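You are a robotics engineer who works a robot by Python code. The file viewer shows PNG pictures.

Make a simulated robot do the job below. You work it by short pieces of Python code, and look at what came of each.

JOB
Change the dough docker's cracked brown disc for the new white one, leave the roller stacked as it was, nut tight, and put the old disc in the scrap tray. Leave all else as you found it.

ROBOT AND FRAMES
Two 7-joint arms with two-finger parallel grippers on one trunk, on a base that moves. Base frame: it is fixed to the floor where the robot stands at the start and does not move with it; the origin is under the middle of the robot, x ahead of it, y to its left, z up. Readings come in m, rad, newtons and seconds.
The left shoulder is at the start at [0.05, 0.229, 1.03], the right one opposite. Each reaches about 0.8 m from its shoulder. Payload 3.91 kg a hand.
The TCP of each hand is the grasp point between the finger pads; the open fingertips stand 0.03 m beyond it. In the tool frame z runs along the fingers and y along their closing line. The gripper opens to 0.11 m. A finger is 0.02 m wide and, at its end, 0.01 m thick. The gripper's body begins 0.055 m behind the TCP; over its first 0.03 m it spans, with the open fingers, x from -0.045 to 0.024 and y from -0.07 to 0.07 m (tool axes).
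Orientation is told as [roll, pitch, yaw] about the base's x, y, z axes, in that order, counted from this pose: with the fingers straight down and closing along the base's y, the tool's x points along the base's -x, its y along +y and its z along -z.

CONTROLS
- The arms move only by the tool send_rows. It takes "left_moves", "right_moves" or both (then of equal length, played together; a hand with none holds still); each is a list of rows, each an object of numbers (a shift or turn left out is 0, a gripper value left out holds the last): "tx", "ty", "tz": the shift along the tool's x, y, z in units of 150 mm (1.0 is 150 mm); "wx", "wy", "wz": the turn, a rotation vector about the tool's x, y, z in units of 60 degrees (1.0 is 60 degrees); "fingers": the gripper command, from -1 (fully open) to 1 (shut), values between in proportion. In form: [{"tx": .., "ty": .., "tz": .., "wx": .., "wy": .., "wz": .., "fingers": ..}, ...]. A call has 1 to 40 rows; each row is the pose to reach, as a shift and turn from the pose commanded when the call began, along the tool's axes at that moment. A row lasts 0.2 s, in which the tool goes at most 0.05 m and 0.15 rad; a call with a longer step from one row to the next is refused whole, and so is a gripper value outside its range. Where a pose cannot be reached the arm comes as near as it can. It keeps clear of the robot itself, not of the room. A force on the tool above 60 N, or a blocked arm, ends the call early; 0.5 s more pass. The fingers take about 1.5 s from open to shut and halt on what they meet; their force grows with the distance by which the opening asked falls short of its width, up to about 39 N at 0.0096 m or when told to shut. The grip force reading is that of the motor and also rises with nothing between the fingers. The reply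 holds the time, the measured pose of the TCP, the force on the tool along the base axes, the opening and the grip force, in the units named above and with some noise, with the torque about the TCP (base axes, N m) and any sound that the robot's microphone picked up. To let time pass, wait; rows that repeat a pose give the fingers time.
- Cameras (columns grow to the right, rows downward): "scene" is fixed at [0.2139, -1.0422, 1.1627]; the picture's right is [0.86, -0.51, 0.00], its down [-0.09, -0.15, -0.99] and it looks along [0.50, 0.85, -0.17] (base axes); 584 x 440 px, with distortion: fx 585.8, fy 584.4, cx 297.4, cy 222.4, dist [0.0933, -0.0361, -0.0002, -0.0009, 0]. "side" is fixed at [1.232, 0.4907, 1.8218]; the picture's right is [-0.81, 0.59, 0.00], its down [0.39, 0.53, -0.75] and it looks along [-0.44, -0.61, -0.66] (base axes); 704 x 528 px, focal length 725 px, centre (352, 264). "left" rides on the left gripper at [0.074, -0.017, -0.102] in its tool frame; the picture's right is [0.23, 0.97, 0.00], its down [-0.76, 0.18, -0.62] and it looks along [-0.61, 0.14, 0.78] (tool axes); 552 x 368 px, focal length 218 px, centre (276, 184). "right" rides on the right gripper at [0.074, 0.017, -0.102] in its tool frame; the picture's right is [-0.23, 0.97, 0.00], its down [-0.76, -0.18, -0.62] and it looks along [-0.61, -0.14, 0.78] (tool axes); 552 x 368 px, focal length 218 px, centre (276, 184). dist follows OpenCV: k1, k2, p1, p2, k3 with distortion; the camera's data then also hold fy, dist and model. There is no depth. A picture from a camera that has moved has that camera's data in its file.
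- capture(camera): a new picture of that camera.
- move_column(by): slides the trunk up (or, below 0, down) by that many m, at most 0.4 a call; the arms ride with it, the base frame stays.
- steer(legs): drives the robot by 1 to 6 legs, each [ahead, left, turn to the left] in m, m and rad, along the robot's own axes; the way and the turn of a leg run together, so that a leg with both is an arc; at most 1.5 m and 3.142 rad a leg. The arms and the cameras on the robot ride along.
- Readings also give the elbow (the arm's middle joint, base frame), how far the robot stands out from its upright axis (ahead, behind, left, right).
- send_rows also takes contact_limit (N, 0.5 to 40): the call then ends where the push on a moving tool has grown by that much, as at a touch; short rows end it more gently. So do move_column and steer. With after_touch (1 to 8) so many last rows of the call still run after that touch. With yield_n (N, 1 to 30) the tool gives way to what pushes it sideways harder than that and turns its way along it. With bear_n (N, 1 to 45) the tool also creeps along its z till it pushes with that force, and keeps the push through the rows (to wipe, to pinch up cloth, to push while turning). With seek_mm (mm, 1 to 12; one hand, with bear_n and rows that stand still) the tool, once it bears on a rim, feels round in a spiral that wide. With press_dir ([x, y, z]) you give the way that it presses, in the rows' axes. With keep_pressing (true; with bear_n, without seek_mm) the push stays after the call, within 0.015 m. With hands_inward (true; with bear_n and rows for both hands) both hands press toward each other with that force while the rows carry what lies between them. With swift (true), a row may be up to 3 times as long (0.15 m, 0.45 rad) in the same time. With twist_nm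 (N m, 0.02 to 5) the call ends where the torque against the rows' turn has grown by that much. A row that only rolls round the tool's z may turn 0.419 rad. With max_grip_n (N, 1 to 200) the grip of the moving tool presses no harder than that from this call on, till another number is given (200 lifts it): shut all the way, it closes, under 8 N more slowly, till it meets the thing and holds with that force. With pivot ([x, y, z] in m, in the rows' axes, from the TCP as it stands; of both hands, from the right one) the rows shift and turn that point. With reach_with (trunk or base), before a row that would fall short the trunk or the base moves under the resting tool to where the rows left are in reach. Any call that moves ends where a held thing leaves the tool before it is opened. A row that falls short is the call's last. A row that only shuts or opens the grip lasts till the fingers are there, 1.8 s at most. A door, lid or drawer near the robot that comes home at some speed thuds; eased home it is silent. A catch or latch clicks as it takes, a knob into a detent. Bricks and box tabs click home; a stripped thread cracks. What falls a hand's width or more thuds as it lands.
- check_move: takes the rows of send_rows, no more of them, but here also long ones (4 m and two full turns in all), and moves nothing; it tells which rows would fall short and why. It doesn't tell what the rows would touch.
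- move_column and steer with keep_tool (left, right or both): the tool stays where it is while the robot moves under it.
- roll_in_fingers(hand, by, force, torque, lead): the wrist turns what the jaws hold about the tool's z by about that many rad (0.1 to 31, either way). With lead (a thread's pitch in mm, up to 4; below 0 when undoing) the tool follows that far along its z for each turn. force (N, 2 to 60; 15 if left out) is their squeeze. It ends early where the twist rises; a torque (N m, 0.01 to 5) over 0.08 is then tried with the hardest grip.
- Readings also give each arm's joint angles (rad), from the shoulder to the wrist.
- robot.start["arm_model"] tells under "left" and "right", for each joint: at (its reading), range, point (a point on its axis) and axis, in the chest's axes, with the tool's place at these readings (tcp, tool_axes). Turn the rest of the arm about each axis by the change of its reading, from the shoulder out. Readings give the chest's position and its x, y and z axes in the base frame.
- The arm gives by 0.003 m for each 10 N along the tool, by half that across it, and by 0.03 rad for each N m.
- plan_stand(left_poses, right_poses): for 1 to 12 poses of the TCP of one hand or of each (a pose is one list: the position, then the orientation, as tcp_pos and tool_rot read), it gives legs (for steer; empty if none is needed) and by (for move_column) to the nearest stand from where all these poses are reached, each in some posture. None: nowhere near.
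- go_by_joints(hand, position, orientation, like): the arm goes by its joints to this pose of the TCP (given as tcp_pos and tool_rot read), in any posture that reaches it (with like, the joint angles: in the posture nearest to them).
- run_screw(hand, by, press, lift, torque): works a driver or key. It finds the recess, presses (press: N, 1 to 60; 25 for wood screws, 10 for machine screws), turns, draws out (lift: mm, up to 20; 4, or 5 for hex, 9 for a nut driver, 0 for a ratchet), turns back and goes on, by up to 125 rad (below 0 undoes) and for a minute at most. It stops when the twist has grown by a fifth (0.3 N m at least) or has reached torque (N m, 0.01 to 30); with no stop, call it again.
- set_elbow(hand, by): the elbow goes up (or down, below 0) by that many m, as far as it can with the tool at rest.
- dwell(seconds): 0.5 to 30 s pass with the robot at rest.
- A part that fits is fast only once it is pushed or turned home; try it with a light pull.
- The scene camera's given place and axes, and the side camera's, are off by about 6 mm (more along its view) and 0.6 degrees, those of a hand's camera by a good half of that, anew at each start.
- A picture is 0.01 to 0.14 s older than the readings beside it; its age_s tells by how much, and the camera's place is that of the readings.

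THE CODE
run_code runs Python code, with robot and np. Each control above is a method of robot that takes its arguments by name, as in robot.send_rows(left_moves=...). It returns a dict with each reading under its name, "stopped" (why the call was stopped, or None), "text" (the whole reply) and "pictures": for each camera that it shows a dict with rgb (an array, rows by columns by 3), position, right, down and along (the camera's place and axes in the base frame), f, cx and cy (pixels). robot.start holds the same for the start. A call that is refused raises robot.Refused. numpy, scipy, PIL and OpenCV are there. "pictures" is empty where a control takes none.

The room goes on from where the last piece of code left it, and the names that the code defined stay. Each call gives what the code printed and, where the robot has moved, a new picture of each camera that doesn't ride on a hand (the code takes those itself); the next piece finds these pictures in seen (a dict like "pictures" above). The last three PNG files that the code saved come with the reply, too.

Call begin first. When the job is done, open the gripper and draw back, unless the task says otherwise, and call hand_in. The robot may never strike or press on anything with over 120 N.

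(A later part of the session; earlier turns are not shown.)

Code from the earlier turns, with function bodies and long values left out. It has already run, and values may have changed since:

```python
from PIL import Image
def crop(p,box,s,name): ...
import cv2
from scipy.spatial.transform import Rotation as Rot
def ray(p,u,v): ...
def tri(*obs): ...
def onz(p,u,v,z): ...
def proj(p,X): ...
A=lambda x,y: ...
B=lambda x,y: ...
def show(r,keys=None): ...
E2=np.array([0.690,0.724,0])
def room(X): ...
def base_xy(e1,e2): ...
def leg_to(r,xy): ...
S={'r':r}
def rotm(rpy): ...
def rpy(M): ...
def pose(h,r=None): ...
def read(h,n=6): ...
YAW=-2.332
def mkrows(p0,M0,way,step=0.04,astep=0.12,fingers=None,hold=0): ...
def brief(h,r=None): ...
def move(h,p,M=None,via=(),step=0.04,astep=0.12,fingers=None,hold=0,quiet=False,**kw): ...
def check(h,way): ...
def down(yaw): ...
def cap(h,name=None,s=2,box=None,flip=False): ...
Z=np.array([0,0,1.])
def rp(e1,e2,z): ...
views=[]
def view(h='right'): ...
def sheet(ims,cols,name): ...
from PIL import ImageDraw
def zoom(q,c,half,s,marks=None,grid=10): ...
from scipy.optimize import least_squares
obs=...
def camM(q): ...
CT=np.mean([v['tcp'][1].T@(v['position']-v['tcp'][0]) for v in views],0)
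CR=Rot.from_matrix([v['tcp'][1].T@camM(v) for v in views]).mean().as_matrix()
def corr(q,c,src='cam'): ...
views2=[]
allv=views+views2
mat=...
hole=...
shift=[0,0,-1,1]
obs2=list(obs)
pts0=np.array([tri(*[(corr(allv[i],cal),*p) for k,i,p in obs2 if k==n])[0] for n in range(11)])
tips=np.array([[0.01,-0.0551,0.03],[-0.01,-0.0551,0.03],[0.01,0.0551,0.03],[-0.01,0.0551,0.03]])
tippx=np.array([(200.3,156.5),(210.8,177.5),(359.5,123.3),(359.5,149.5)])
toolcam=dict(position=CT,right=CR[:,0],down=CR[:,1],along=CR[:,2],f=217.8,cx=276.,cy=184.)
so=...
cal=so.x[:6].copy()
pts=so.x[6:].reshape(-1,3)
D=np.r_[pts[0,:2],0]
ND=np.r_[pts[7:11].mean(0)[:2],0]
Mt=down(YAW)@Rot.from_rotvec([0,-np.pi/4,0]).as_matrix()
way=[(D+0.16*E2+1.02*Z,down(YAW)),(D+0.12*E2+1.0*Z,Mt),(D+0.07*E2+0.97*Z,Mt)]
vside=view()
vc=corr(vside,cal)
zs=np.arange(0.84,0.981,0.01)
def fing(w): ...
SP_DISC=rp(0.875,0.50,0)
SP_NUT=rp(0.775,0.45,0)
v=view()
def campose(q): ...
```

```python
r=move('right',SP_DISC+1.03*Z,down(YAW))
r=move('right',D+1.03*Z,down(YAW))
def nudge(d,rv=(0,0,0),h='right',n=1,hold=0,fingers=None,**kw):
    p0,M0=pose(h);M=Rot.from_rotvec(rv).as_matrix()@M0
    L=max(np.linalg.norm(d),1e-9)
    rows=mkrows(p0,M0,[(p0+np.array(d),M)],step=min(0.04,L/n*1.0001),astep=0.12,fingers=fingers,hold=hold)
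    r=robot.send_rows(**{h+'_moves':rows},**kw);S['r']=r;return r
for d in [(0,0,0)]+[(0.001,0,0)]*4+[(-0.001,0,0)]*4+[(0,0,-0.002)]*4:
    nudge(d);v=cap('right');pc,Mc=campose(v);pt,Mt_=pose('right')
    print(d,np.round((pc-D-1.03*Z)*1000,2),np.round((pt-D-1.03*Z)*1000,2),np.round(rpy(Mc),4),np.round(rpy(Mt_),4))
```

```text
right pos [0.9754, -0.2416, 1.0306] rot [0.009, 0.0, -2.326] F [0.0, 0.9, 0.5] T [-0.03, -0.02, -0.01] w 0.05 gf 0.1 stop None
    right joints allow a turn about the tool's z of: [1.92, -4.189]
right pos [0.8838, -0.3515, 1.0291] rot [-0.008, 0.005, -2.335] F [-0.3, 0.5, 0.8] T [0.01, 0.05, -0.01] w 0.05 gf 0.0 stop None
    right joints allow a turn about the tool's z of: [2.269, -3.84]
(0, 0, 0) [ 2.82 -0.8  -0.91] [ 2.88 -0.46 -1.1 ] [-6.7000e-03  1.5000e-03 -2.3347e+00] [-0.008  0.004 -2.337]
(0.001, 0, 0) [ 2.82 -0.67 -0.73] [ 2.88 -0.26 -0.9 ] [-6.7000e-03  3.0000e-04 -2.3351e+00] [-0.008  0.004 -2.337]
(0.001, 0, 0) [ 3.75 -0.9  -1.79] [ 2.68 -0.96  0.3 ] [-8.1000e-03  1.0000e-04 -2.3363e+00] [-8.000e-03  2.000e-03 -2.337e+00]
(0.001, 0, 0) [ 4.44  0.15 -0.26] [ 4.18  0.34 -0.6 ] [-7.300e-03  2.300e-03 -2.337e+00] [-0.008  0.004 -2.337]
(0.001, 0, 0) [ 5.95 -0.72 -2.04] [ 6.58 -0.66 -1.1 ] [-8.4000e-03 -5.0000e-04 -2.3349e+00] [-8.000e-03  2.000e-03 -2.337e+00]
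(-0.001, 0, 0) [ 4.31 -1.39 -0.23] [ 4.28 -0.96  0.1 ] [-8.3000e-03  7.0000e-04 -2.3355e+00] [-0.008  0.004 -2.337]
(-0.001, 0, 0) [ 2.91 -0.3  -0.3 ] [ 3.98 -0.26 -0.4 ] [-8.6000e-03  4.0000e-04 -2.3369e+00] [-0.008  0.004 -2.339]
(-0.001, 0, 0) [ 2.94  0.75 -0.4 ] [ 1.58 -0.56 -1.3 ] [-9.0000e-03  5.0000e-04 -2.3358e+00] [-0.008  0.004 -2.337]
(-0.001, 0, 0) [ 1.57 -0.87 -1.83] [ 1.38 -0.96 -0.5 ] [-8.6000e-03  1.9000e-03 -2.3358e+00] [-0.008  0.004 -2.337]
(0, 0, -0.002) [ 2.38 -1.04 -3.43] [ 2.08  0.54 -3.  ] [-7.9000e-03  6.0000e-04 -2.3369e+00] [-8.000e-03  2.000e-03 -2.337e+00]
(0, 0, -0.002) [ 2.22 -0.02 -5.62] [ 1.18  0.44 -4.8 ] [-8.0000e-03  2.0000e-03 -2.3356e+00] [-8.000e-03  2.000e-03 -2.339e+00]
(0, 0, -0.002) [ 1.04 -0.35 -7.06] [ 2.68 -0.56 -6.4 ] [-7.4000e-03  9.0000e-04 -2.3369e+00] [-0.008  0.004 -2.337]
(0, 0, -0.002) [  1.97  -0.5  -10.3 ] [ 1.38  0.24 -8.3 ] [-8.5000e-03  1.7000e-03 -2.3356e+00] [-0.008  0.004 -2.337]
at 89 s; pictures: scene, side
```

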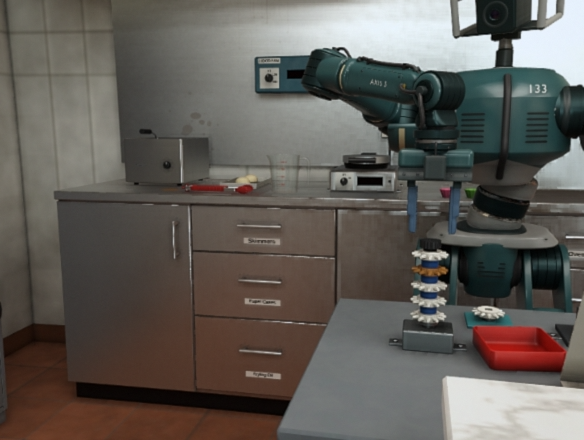

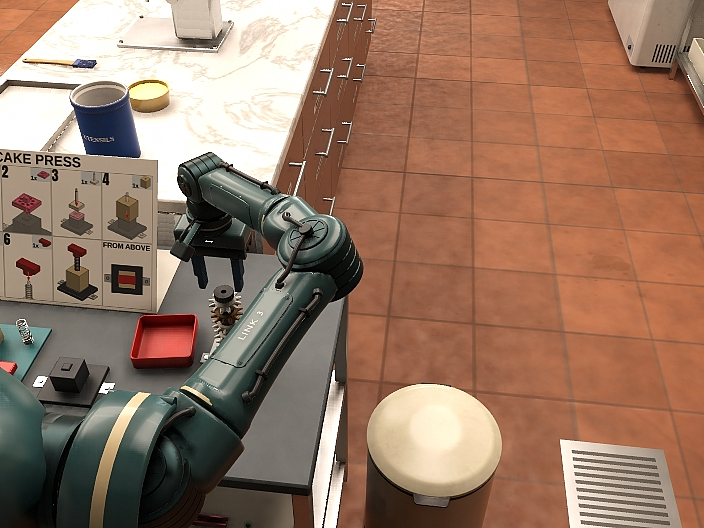

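```python
TC=corr(toolcam,cal)
def est(n=3,h='right'):
    ps=[];Ms=[]
    for i in range(n):
        if i: nudge((0,0,0.0006*(1 if i%2 else -1)))
        dz=np.array([0,0,0.0006*(i%2)])
        pc,Mc=campose(cap(h));pt,Mt_=pose(h);ps+=[pc-dz,pt-dz];Ms+=[Mc,Mt_]
    if n%2==0: nudge((0,0,-0.0006))
    return np.mean(ps,0),Rot.from_matrix(Ms).mean().as_matrix()
def fine(p,M,it=2,n=3):
    for i in range(it):
        pe,Me=est(n);rv=Rot.from_matrix(M@Me.T).as_rotvec()
        print(' err mm',np.round((pe-p)*1000,2),'mrad',np.round(-rv*1000,1))
        if np.linalg.norm(pe-p)<0.0004 and np.linalg.norm(rv)<0.002: break
        nudge(p-pe,rv)
def rect(q,zt,half=0.035,n=700,c=(0,0)):
    g=(np.arange(n)+0.5)/n*2*half-half
    yy,xx=np.meshgrid(g+c[1],-g+c[0])   # right=+y, down=-x
    uv=proj(TC,np.c_[xx.ravel(),yy.ravel(),np.full(n*n,zt)]).astype(np.float32)
    return cv2.remap(q['rgb'],uv[:,0].reshape(n,n),uv[:,1].reshape(n,n),cv2.INTER_CUBIC)
def ortho(q,zt,half=0.035,n=700,circles=(),squares=(),gamma=1.0,c=(0,0)):
    a=rect(q,zt,half,n,c)
    if gamma!=1: a=(255*(a/255.)**gamma).astype(np.uint8)
    im=Image.fromarray(a);d=ImageDraw.Draw(im);s=n/2/half
    P_=lambda x,y:(n/2+(y-c[1])*s,n/2-(x-c[0])*s)
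    for m in np.arange(-100,101,5):
        X,Y=P_(m/1000,m/1000)
        d.line([X,0,X,6],fill=(0,255,0));d.text((X-6,8),str(m),fill=(0,255,0));d.line([0,Y,6,Y],fill=(0,255,0));d.text((8,Y-5),str(m),fill=(0,255,0))
    X,Y=P_(0,0);d.line([X-8,Y,X+8,Y],fill=(255,0,255));d.line([X,Y-8,X,Y+8],fill=(255,0,255))
    for r_ in circles: d.ellipse([X-r_*s,Y-r_*s,X+r_*s,Y+r_*s],outline=(255,0,255))
    for w in squares: d.rectangle([X-w*s/2,Y-w*s/2,X+w*s/2,Y+w*s/2],outline=(255,0,255))
    return im
ZN=0.9775
fine(D+1.012*Z,down(YAW),it=3)
v=cap('right')
ortho(v,1.012-ZN,circles=(0.017,0.0047)).save('v.png')
```

```text
err mm [ 1.47 -0.32  8.9 ] mrad [ 7.7  3.9 -4.5]
 err mm [-0.46 -0.42 -0.06] mrad [ 1.6 -3.4  3.4]
 err mm [ 0.16  0.45 -0.05] mrad [-6.8  1.4 -4.4]
at 93 s; pictures: scene, side, v.png
```

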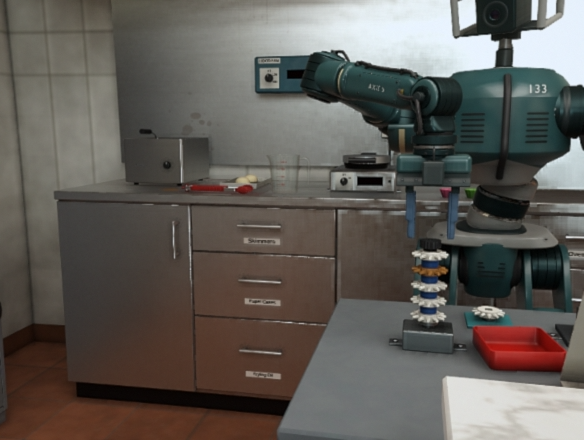

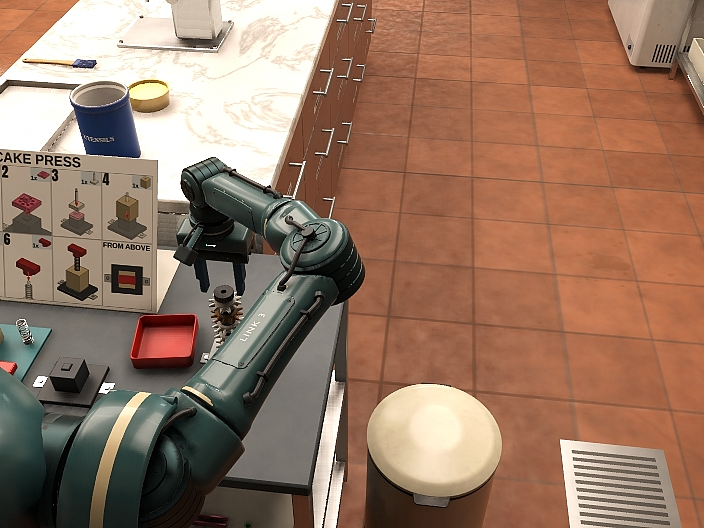

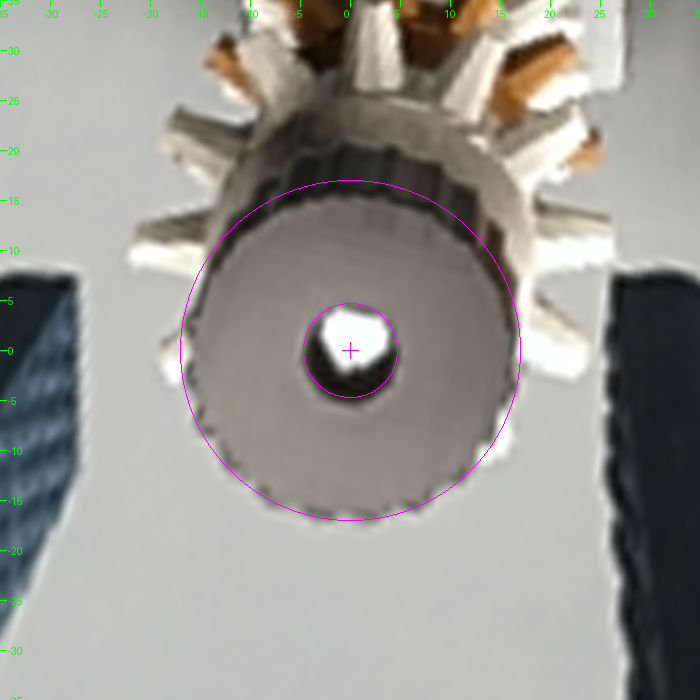

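```python
nudge((0,0,-0.017),n=6,contact_limit=4);brief('right')
def force(t=1.0,pr=True):
    r=robot.dwell(seconds=t);S['r']=r;p,M=pose('right');F=np.array(r['right_contact_force']);T=np.array(r['right_ft_torque'])
    if pr: print('  pos',np.round((p-D)*1000,1),'rot',r['right_tool_rot'],'F base',F,'F tool',np.round(M.T@F,1),'T tool',np.round(M.T@T,3),'w',r['right_gripper_width'],'gf',r['right_finger_force'])
    return M.T@F,M.T@T
force()
def grip(f,**kw):
    r=robot.send_rows(right_moves=[dict(fingers=f)],**kw);S['r']=r;brief('right');return r
grip(1,max_grip_n=15)
force()
v=cap('right');ortho(v,0.995-ZN,circles=(0.017,0.0047)).save('v.png')
crop(robot.capture(camera='scene')['pictures']['scene'],(390,190,470,300),8,'a.png')
```

```text
right pos [0.8809, -0.3519, 0.9937] rot [0.003, 0.002, -2.328] F [0.1, -0.3, -0.4] T [-0.02, 0.0, 0.01] w 0.05 gf 0.0 stop None
    right joints allow a turn about the tool's z of: [2.269, -3.84]
  pos [-1.000e-01 -1.000e+00  9.938e+02] rot [0.003, 0.002, -2.326] F base [0.8 1.1 0.2] F tool [ 1.3 -0.2 -0.2] T tool [ 0.008 -0.021  0.03 ] w 0.05 gf 0.1
right pos [0.8807, -0.3515, 0.9938] rot [0.002, 0.002, -2.328] F [-0.4, 0.7, -0.6] T [-0.01, -0.02, 0.02] w 0.0332 gf 14.0 stop None
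    right joints allow a turn about the tool's z of: [2.269, -3.84]
  pos [-4.000e-01 -6.000e-01  9.938e+02] rot [0.002, 0.002, -2.328] F base [-0.3 -0.1 -1.1] F tool [-0.3 -0.2  1.1] T tool [ 0.007 -0.007  0.02 ] w 0.0332 gf 14.0
at 98 s; pictures: scene, side, v.png, a.png
```

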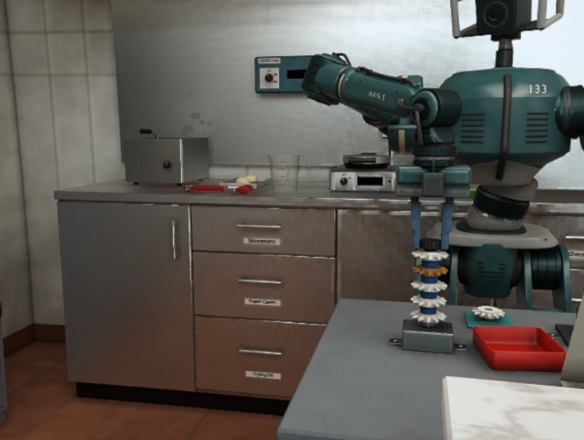

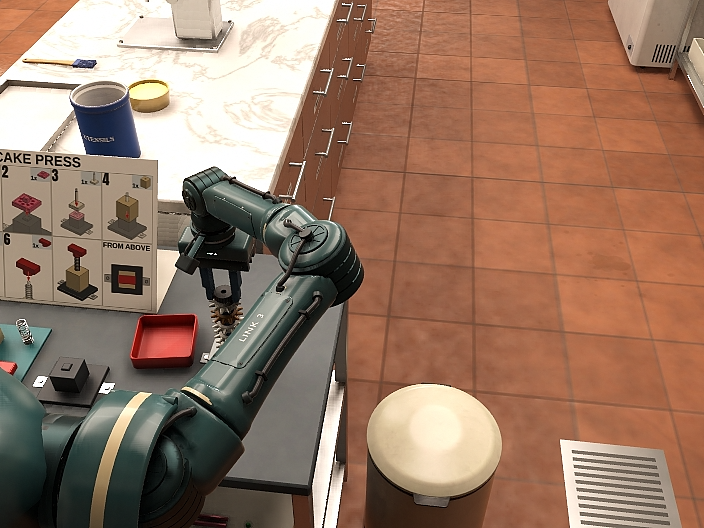

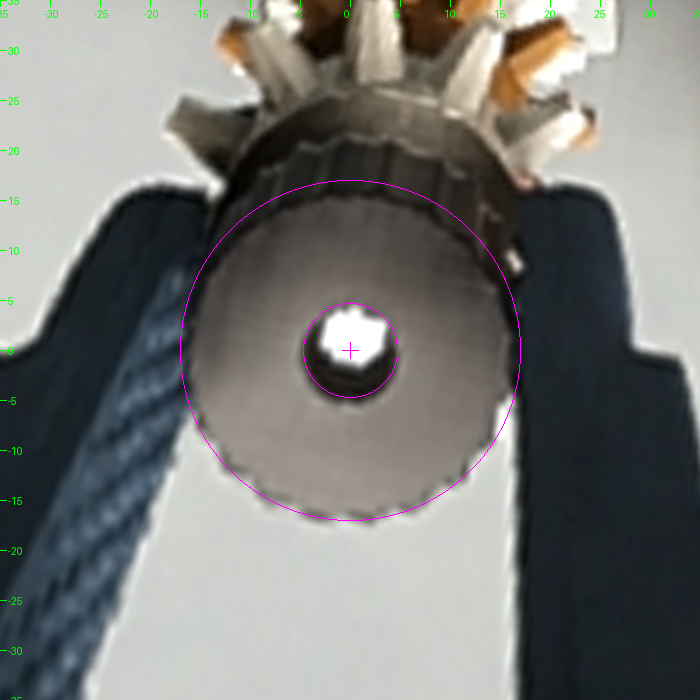

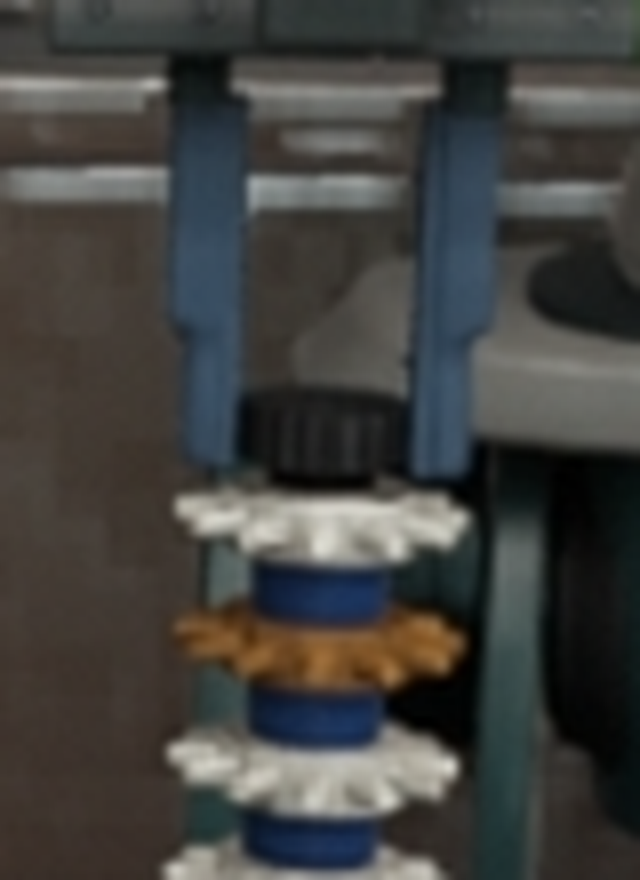

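```python
grip(1,max_grip_n=200)
force(0.5)
def twist(a,dz=0,n=1,hold=0,**kw):
    rows=[dict(wz=a*(i+1)/n/(np.pi/3),tz=dz*(i+1)/n/0.15) for i in range(n)];rows+=[dict(rows[-1]) for i in range(hold)]
    r=robot.send_rows(right_moves=rows,**kw);S['r']=r;return r
tot=0
for a in [0.015]*8+[0.03]*6+[0.1]*4:
    r=twist(-a);tot+=a;p,M=pose('right')
    T=M.T@np.array(r['right_ft_torque']);F=M.T@np.array(r['right_contact_force'])
    print(round(tot,3),r['right_tool_rot'][2],'Tz',round(T[2],2),'F',np.round(F,1),r['right_gripper_width'],r['stopped'],r.get('sound'))
    if abs(T[2])>1.2: break
brief('right')
v=cap('right');ortho(v,0.995-ZN,circles=(0.017,0.0047)).save('v.png')
```

```text
right pos [0.8807, -0.3515, 0.9938] rot [0.002, 0.002, -2.328] F [0.0, 0.0, -1.0] T [0.02, -0.01, -0.02] w 0.0325 gf 37.9 stop None
    right joints allow a turn about the tool's z of: [2.269, -3.84]
  pos [-4.000e-01 -6.000e-01  9.938e+02] rot [0.002, 0.002, -2.328] F base [-0.2 -0.7 -0.3] F tool [-0.6  0.3  0.3] T tool [0.027 0.043 0.01 ] w 0.0325 gf 37.9
0.015 -2.316 Tz 0.08 F [ 0.1 -0.1 -0.3] 0.0325 None None
0.03 -2.304 Tz 0.1 F [0.8 0.3 0.3] 0.0325 None None
0.045 -2.288 Tz 0.1 F [-0.8  0.3 -0.8] 0.0325 None None
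0.06 -2.27 Tz 0.08 F [ 0.3  0.1 -0.1] 0.0325 None None
0.075 -2.26 Tz 0.06 F [-0.7 -0.4  0.3] 0.0325 None None
0.09 -2.242 Tz 0.05 F [ 0.3 -0.5 -0.8] 0.0325 None None
0.105 -2.226 Tz 0.11 F [ 0.8  0.  -0.8] 0.0325 None None
0.12 -2.214 Tz 0.12 F [ 0.3  0.4 -0.2] 0.0325 None None
0.15 -2.184 Tz 0.14 F [-0.1  0.2  0.6] 0.0325 None None
0.18 -2.152 Tz 0.12 F [-0.7 -0.6 -0. ] 0.0325 None None
0.21 -2.12 Tz 0.11 F [-0.1 -0.2 -0.4] 0.0325 None None
0.24 -2.092 Tz 0.12 F [0.2 0.2 0.3] 0.0325 None None
0.27 -2.069 Tz 0.14 F [ 0.7  0.2 -0.3] 0.0325 None None
0.3 -2.034 Tz 0.12 F [-0.4 -0.   0.5] 0.0325 None None
0.4 -1.929 Tz 0.14 F [-0.4 -1.9 -0.1] 0.0325 None None
0.5 -1.832 Tz 0.1 F [ 0.9 -1.8 -0.1] 0.0325 None None
0.6 -1.735 Tz 0.11 F [ 0.8 -2.4 -0. ] 0.0325 None None
0.7 -1.635 Tz 0.09 F [ 1.9 -2.8  0.6] 0.0325 None None
right pos [0.8796, -0.3504, 0.9951] rot [0.0, 0.002, -1.635] F [-2.7, 2.1, -0.6] T [-0.01, -0.02, -0.09] w 0.0325 gf 37.1 stop None
    right joints allow a turn about the tool's z of: [2.967, -3.142]
at 108 s; pictures: scene, side, v.png
```

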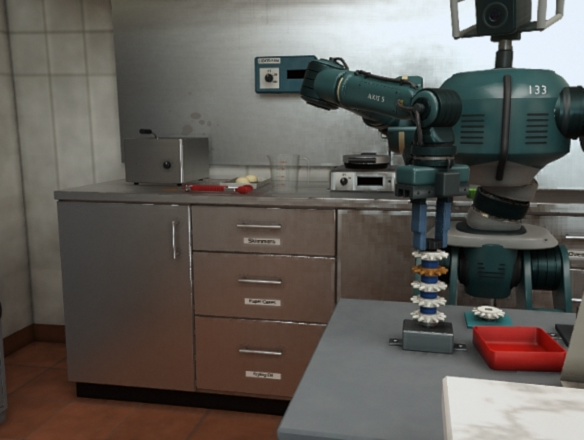

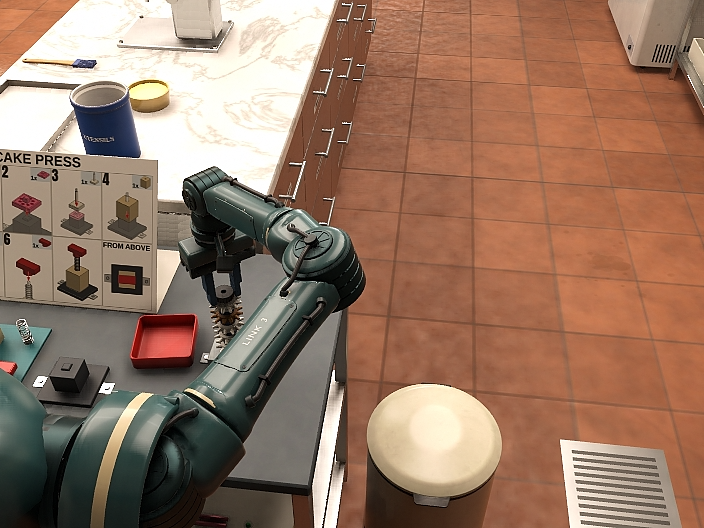

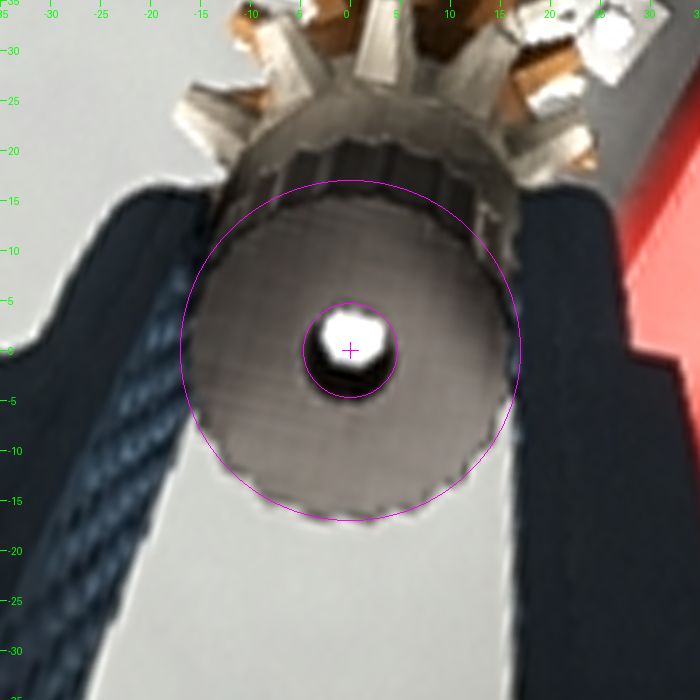

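```python
for a in [0.3]*8:
    r=twist(-a,n=2,hold=3);tot+=a;p,M=pose('right')
    T=M.T@np.array(r['right_ft_torque']);F=M.T@np.array(r['right_contact_force'])
    print(round(tot,3),r['right_tool_rot'],np.round((p-D)*1000,1),'Tz',round(T[2],2),'F',np.round(F,1),r['right_contact_force'],r['right_gripper_width'],r['stopped'],r.get('sound'))
    if abs(T[2])>0.5 or np.linalg.norm(F)>12: break
brief('right')
v=cap('right');ortho(v,0.995-ZN,circles=(0.017,0.0047)).save('v.png')
crop(robot.capture(camera='scene')['pictures']['scene'],(390,190,470,300),8,'a.png')
```

```text
1.0 [0.0, 0.004, -1.328] [-1.700e+00  4.000e-01  9.951e+02] Tz 0.08 F [ 2.  -1.6 -0.5] [-2.0, 1.6, 0.5] 0.0325 None None
1.3 [0.0, 0.003, -1.031] [-1.900e+00  3.000e-01  9.952e+02] Tz 0.08 F [ 2.9 -2.5  0.4] [-3.6, 1.2, -0.4] 0.0325 None None
1.6 [0.001, 0.005, -0.729] [-1.400e+00 -5.000e-01  9.956e+02] Tz 0.03 F [ 3.3 -3.2  0.2] [-4.6, -0.2, -0.2] 0.0325 None None
1.9 [0.001, 0.005, -0.431] [-1.500e+00 -7.000e-01  9.957e+02] Tz 0.09 F [ 3.9 -2.6  0.4] [-4.6, -0.7, -0.4] 0.0325 None None
2.2 [0.001, 0.006, -0.13] [-1.500e+00 -9.000e-01  9.957e+02] Tz 0.03 F [ 3.8 -1.2 -1.1] [-3.9, -0.7, 1.1] 0.0325 None None
2.5 [0.002, 0.006, 0.175] [-3.000e-01 -1.400e+00  9.953e+02] Tz 0.03 F [ 3.8  0.3 -0.3] [-3.8, -0.4, 0.3] 0.0325 None None
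2.8 [0.003, 0.005, 0.467] [-2.000e-01 -1.600e+00  9.954e+02] Tz 0.06 F [3.5 1.3 0.3] [-3.7, -0.4, -0.3] 0.0325 None None
3.1 [0.003, 0.002, 0.769] [-1.000e-01 -1.800e+00  9.954e+02] Tz 0.02 F [ 3.3  1.6 -0.4] [-3.5, -1.1, 0.4] 0.0325 None None
right pos [0.881, -0.3527, 0.9954] rot [0.003, 0.002, 0.769] F [-3.5, -1.1, 0.4] T [-0.01, 0.03, -0.02] w 0.0325 gf 37.0 stop None
    right joints allow a turn about the tool's z of: [5.411, -0.698]
at 117 s; pictures: scene, side, v.png, a.png
```

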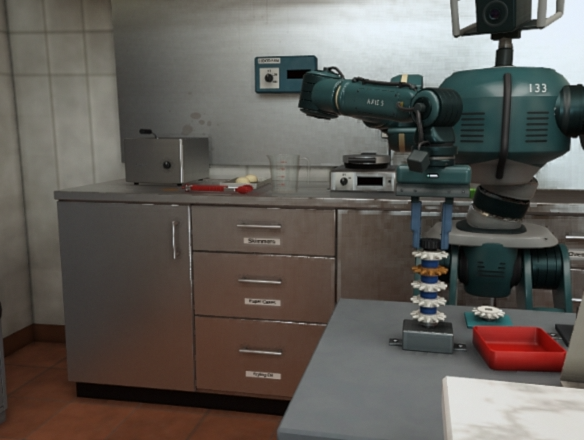

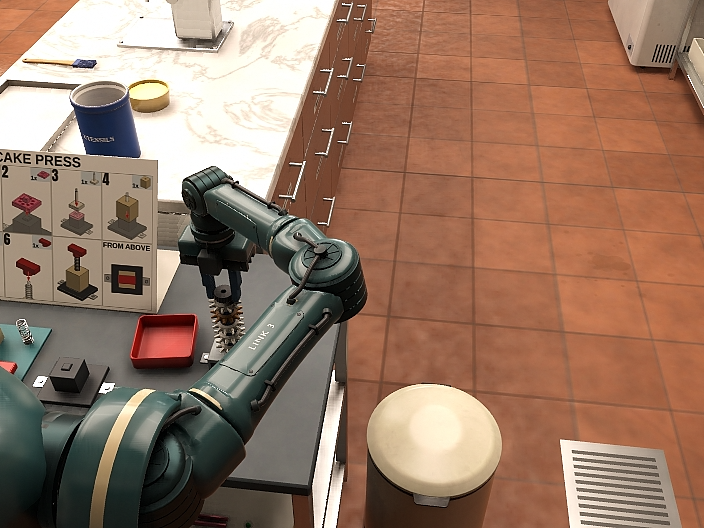

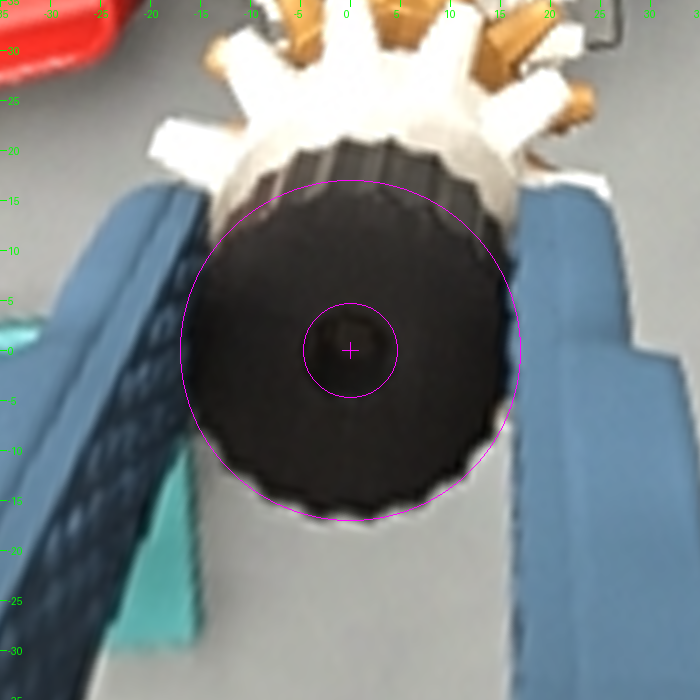

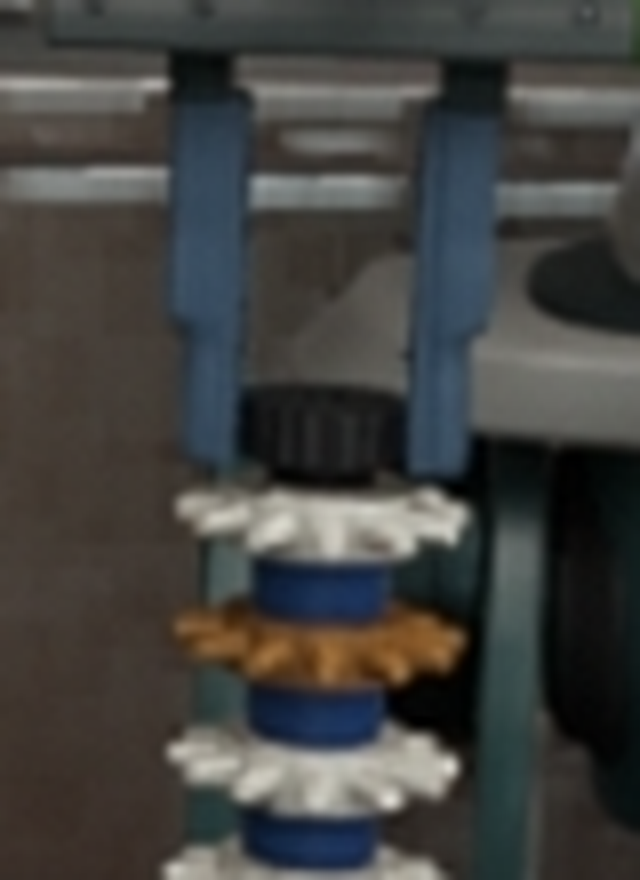

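```python
nudge((-0.0006,0,0))
grip(fing(0.044))
r=twist(2.3,n=8);brief('right')
def scn(name=None,box=(390,190,470,300),s=8,n=1):
    a=np.mean([robot.capture(camera='scene')['pictures']['scene']['rgb'] for i in range(n)],0).astype(np.uint8)
    if name: crop(a,box,s,name)
    return a
s0=scn(n=3)
r=robot.roll_in_fingers(hand='right',by=-4*np.pi,force=15,lead=-1.25);S['r']=r;brief('right');print(r['time'])
force()
s1=scn('a.png',n=3)
v=cap('right');ortho(v,0.995-ZN,circles=(0.017,0.0047)).save('v.png')
```

```text
right pos [0.8814, -0.3511, 0.9963] rot [0.005, 0.001, 0.772] F [0.6, 0.1, -0.6] T [0.01, 0.02, 0.01] w 0.0435 gf 0.1 stop None
    right joints allow a turn about the tool's z of: [5.411, -0.698]
right pos [0.8809, -0.3509, 0.9962] rot [0.0, 0.003, -1.534] F [0.7, -0.6, 0.4] T [-0.02, 0.01, 0.01] w 0.0435 gf 0.0 stop None
    right joints allow a turn about the tool's z of: [2.967, -2.967]
right pos [0.8807, -0.3513, 0.9985] rot [0.007, 0.014, -1.53] F [0.2, -1.0, -0.2] T [0.01, -0.02, -0.04] w 0.051 gf 0.1 stop None
    fingers rolled: -12.566 | strokes: 6
180.0
  pos [-4.000e-01 -4.000e-01  9.985e+02] rot [0.007, 0.014, -1.53] F base [0.4 0.2 0.3] F tool [ 0.2  0.4 -0.3] T tool [-0.01 -0.01  0.01] w 0.051 gf 0.0
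at 181 s; pictures: scene, side, a.png, v.png
```

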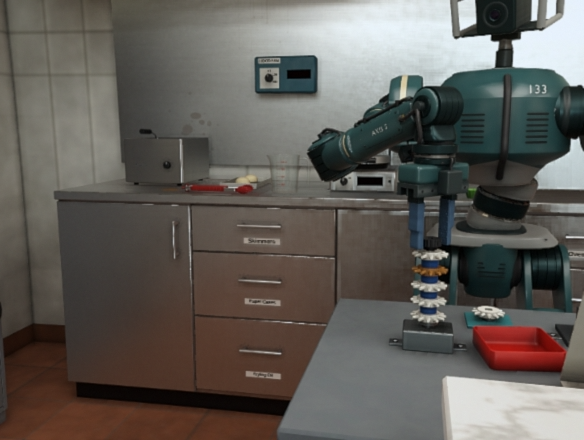

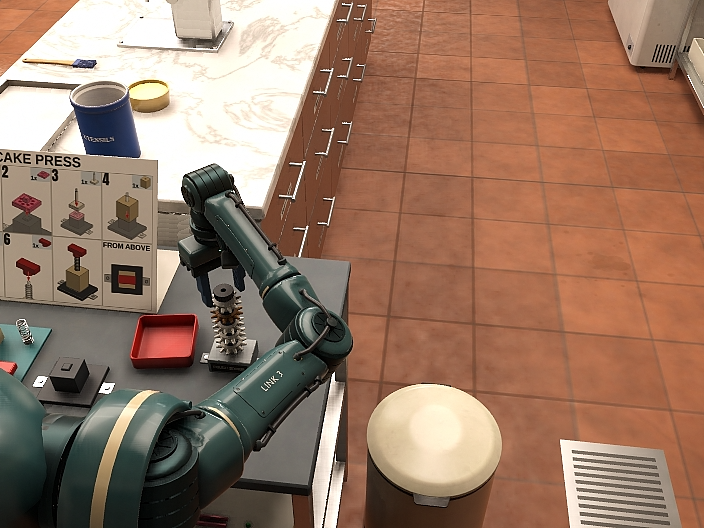

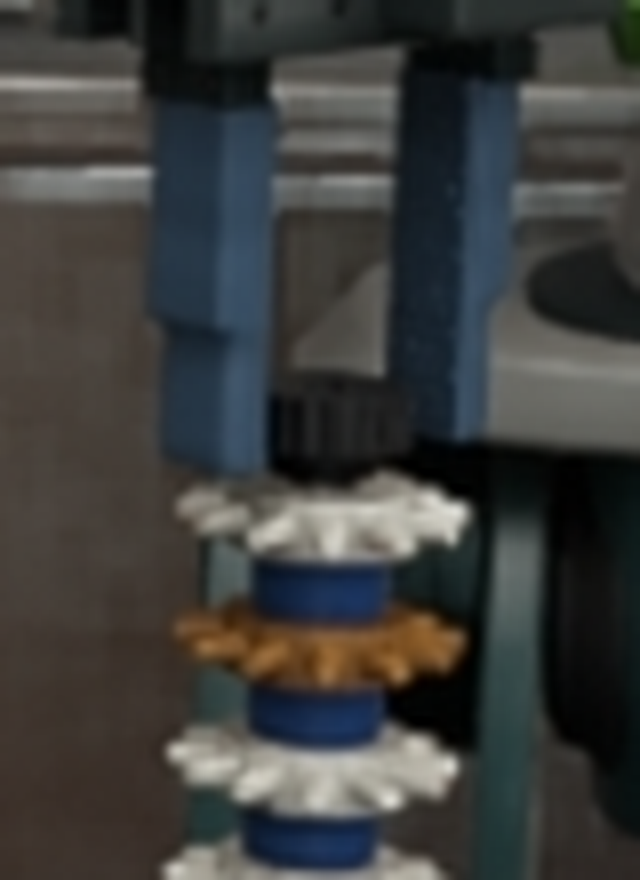

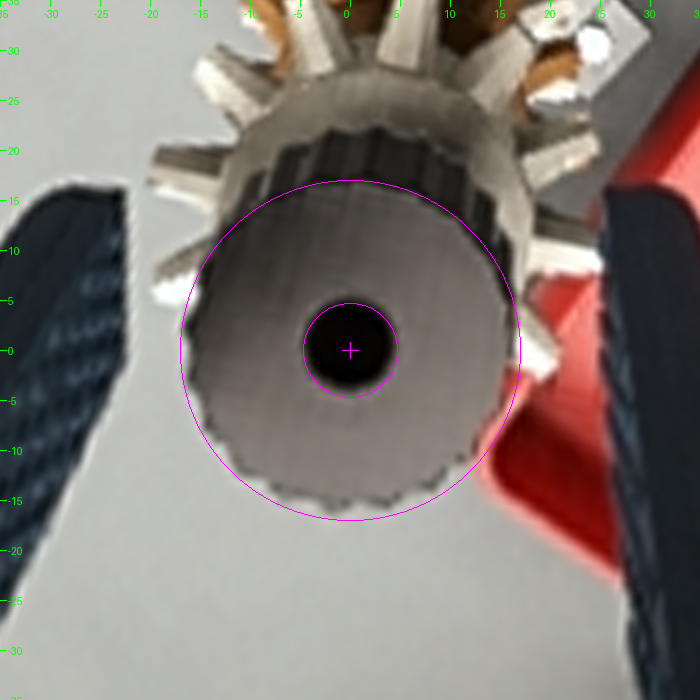

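```python
fine(D+0.998*Z,down(-1.53),it=2)
v=cap('right');ortho(v,0.995-ZN,circles=(0.017,0.0047)).save('w.png')
r=robot.roll_in_fingers(hand='right',by=-6*np.pi,force=15,lead=-1.25);S['r']=r;brief('right');print(r['time'])
force()
s2=scn('a.png',n=3)
v=cap('right');ortho(v,0.995-ZN,circles=(0.017,0.0047)).save('v.png')
```

```text
err mm [ 0.25 -1.48  0.17] mrad [13.8 -4.5 -0.9]
 err mm [-0.47  0.44  0.46] mrad [ 1.6  3.2 -1.2]
right pos [0.8797, -0.3512, 1.0047] rot [0.002, -0.01, 1.084] F [1.1, 0.0, -0.8] T [0.04, -0.02, 0.01] w 0.0329 gf 14.9 stop it has come off its thread and is still held
    fingers rolled: -12.043 | strokes: 5 | stopped: it has come off its thread and is still held
231.8
  pos [-1.4000e+00 -3.0000e-01  1.0051e+03] rot [0.002, -0.01, 1.084] F base [ 0.8  0.3 -0.2] F tool [-0.6 -0.6  0.2] T tool [ 0.04 -0.01 -0.02] w 0.0326 gf 37.5
at 233 s; pictures: scene, side, w.png, a.png, v.png
```

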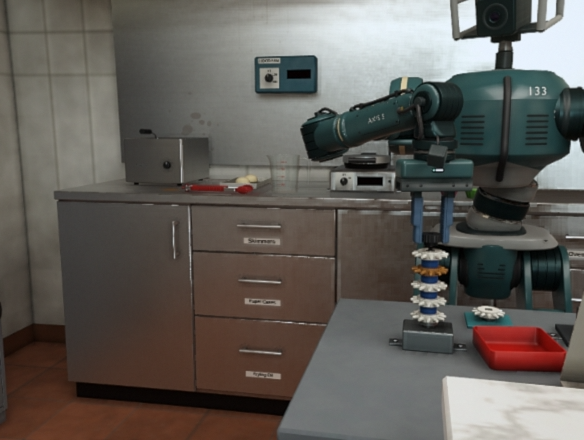

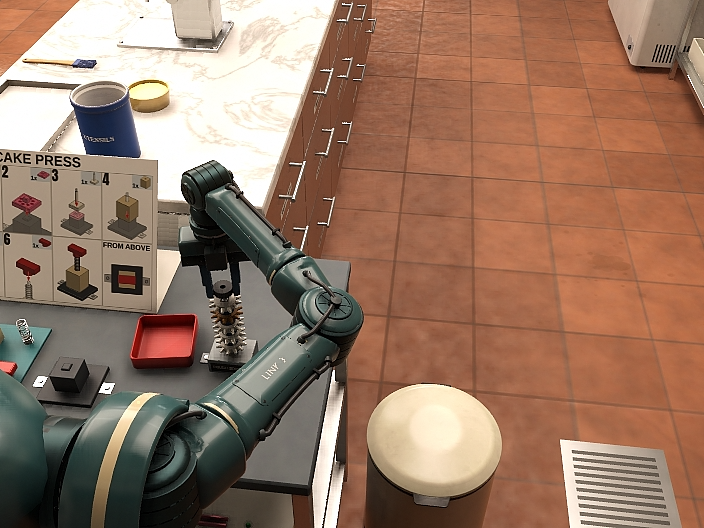

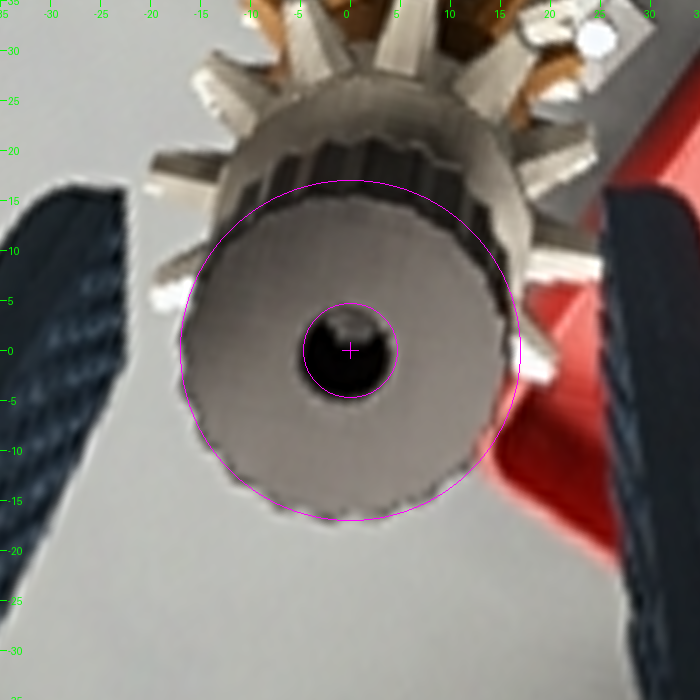

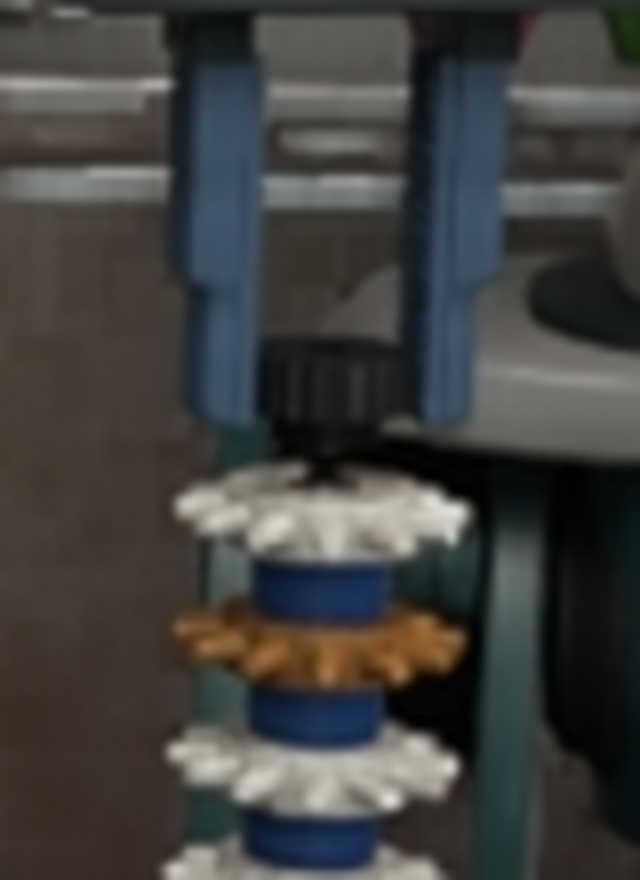

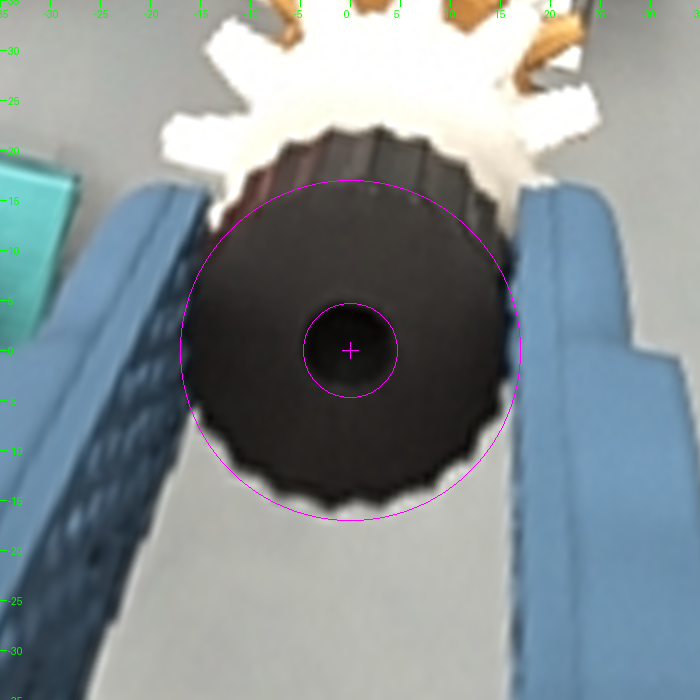

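```python
nudge((0,0,0.025),n=10,contact_limit=6);brief('right')
scn('a.png',n=3)
if S['r']['stopped'] is None:
    p,M=pose('right')
    r=move('right',D+1.04*Z,down(YAW),via=[(D+1.04*Z,down(-0.6))],astep=0.14)
    vnut=cap('right');ortho(vnut,0.995-ZN,circles=(0.017,0.0047)).save('v.png')
    r=move('right',SP_NUT+0.85*Z,down(YAW),via=[(SP_NUT+1.04*Z,down(YAW))])
    cap('right','right.png')
```

```text
right pos [0.8816, -0.3521, 1.0294] rot [0.001, -0.012, 1.085] F [0.1, -0.3, -0.7] T [-0.01, -0.01, 0.01] w 0.0326 gf 37.2 stop None
    right joints allow a turn about the tool's z of: [5.585, -0.349]
right pos [0.8804, -0.3498, 1.0405] rot [-0.003, -0.003, -2.332] F [0.5, -0.3, -0.7] T [0.01, 0.02, 0.0] w 0.0326 gf 36.9 stop None
    right joints allow a turn about the tool's z of: [2.094, -3.84]
right pos [0.8716, -0.2104, 0.8493] rot [0.003, -0.002, -2.33] F [-0.8, -0.1, -0.5] T [0.03, -0.02, 0.03] w 0.0326 gf 37.0 stop None
    right joints allow a turn about the tool's z of: [2.618, -3.84]
at 243 s; pictures: scene, side, a.png, v.png, right.png
```

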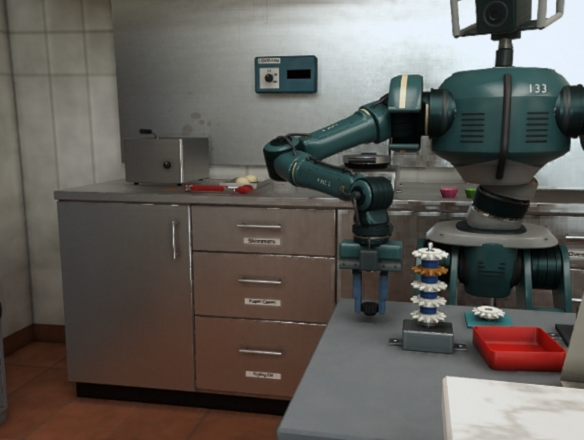

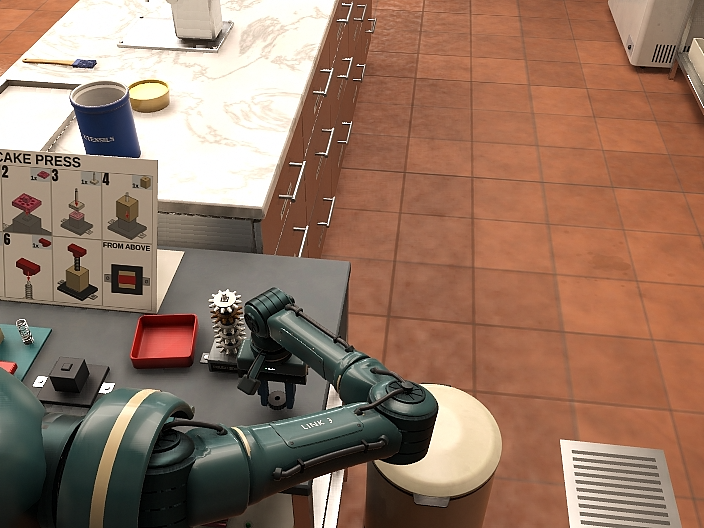

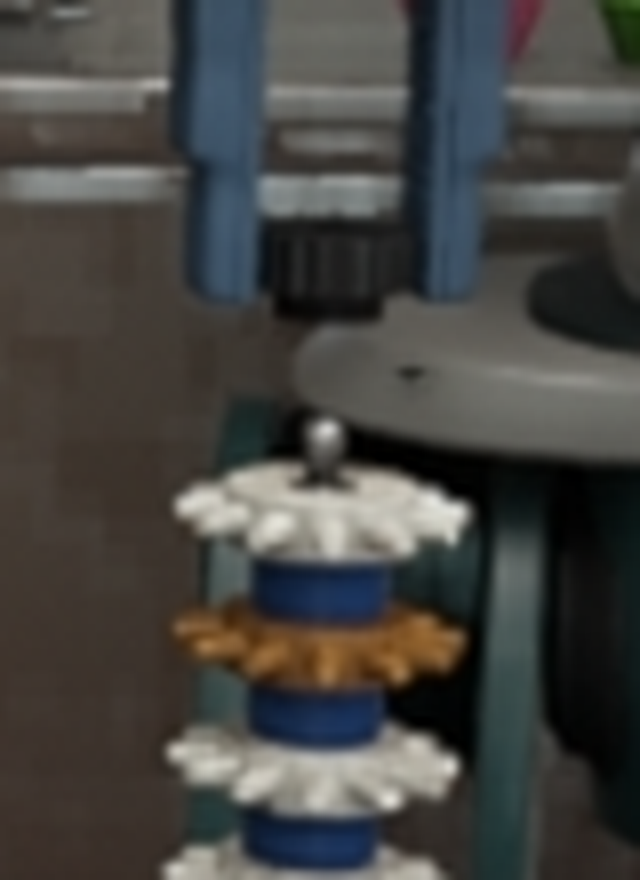

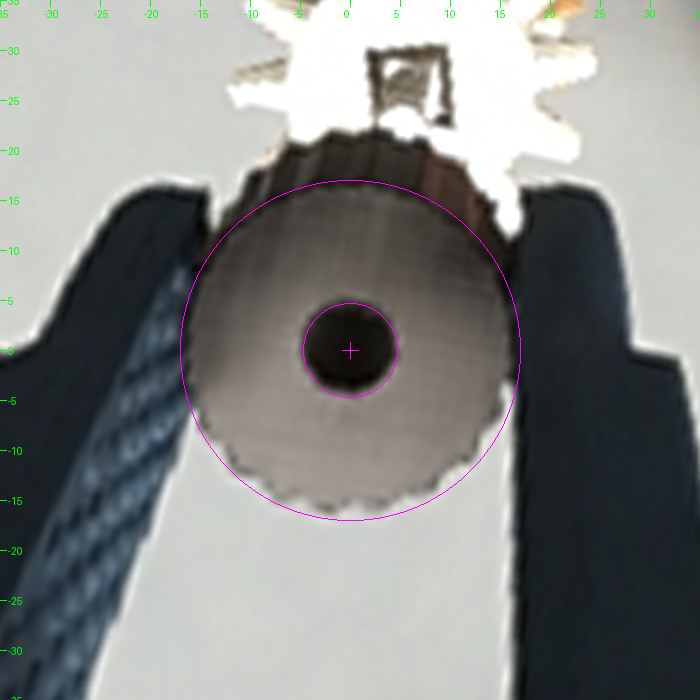

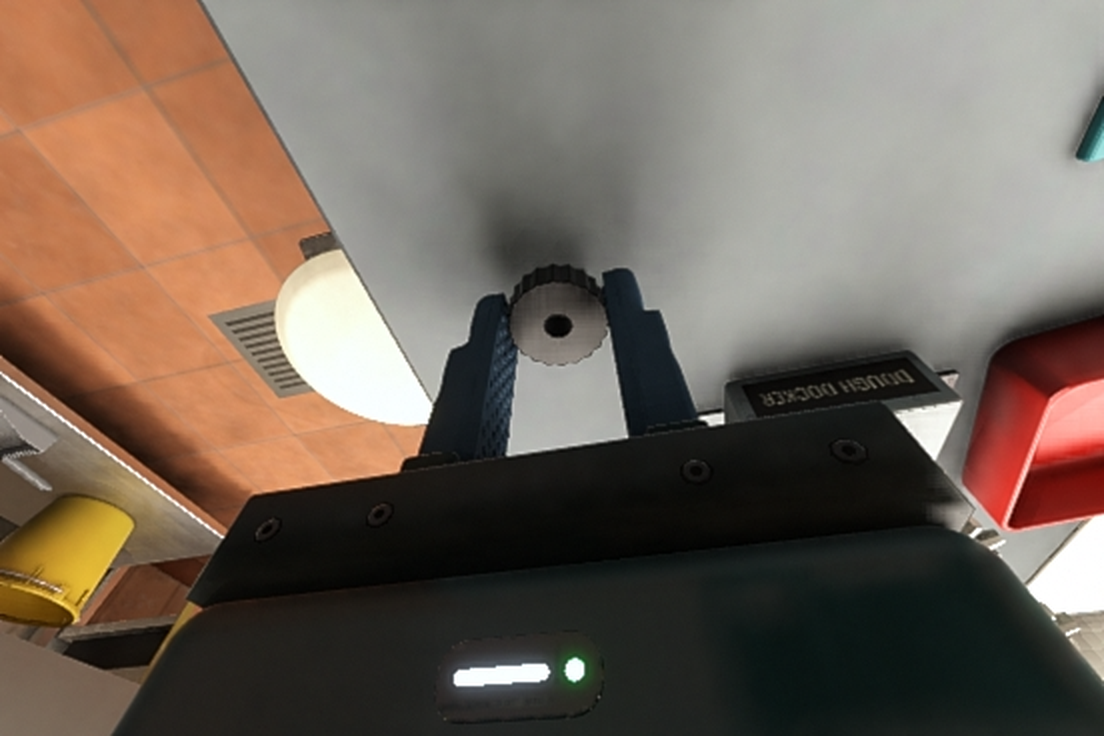

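```python
nudge((0,0,-0.022),n=15,contact_limit=3);brief('right')
P_NUT=pose('right')[0].copy()
grip(fing(0.05))
v=cap('right');im1=ortho(v,P_NUT[2]-0.818,circles=(0.017,0.0047),n=600)
r=move('right',D+1.012*Z,down(YAW),via=[(SP_NUT+0.87*Z,down(YAW)),(SP_NUT+1.03*Z,down(YAW)),(D+1.03*Z,down(YAW))],fingers=None)
grip(fing(0.075))
fine(D+1.012*Z,down(YAW),it=2)
v=cap('right');im2=ortho(v,1.012-0.9605,circles=(0.0185,),squares=(0.0125,),n=600,gamma=2)
sheet([im1,im2],2,'v.png')
```

```text
right pos [0.8733, -0.2088, 0.8333] rot [0.003, -0.002, -2.33] F [0.1, -0.8, 0.3] T [0.02, -0.04, -0.01] w 0.0326 gf 37.0 stop stopped in row 14 (right hand): the force on the tool changed by as much as was asked; the commanded pose now lies on the row's line, as far along as the tool got
    right joints allow a turn about the tool's z of: [2.269, -3.84] | stopped in row 14 (right hand): the force on the tool changed by as much as was asked; the commanded pose now lies on the row's line, as far along as the tool got
right pos [0.8733, -0.2088, 0.8333] rot [0.003, -0.002, -2.33] F [-1.2, 0.6, 0.6] T [0.02, 0.01, -0.01] w 0.0506 gf 0.0 stop None
    right joints allow a turn about the tool's z of: [2.269, -3.84]
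right pos [0.8794, -0.3515, 1.0127] rot [0.0, 0.007, -2.331] F [-0.1, 0.7, 0.3] T [-0.02, 0.01, -0.01] w 0.0506 gf 0.0 stop None
    right joints allow a turn about the tool's z of: [2.094, -3.84]
right pos [0.8795, -0.3516, 1.0128] rot [0.0, 0.007, -2.331] F [-0.1, -0.5, -0.4] T [0.04, -0.01, 0.01] w 0.0757 gf 0.1 stop None
    right joints allow a turn about the tool's z of: [2.094, -3.84]
 err mm [-2.37 -1.1   0.02] mrad [ 4.4 -3.9  0.7]
 err mm [ 0.4  -0.05 -0.05] mrad [-4.7  1.6  3.7]
at 253 s; pictures: scene, side, v.png
```

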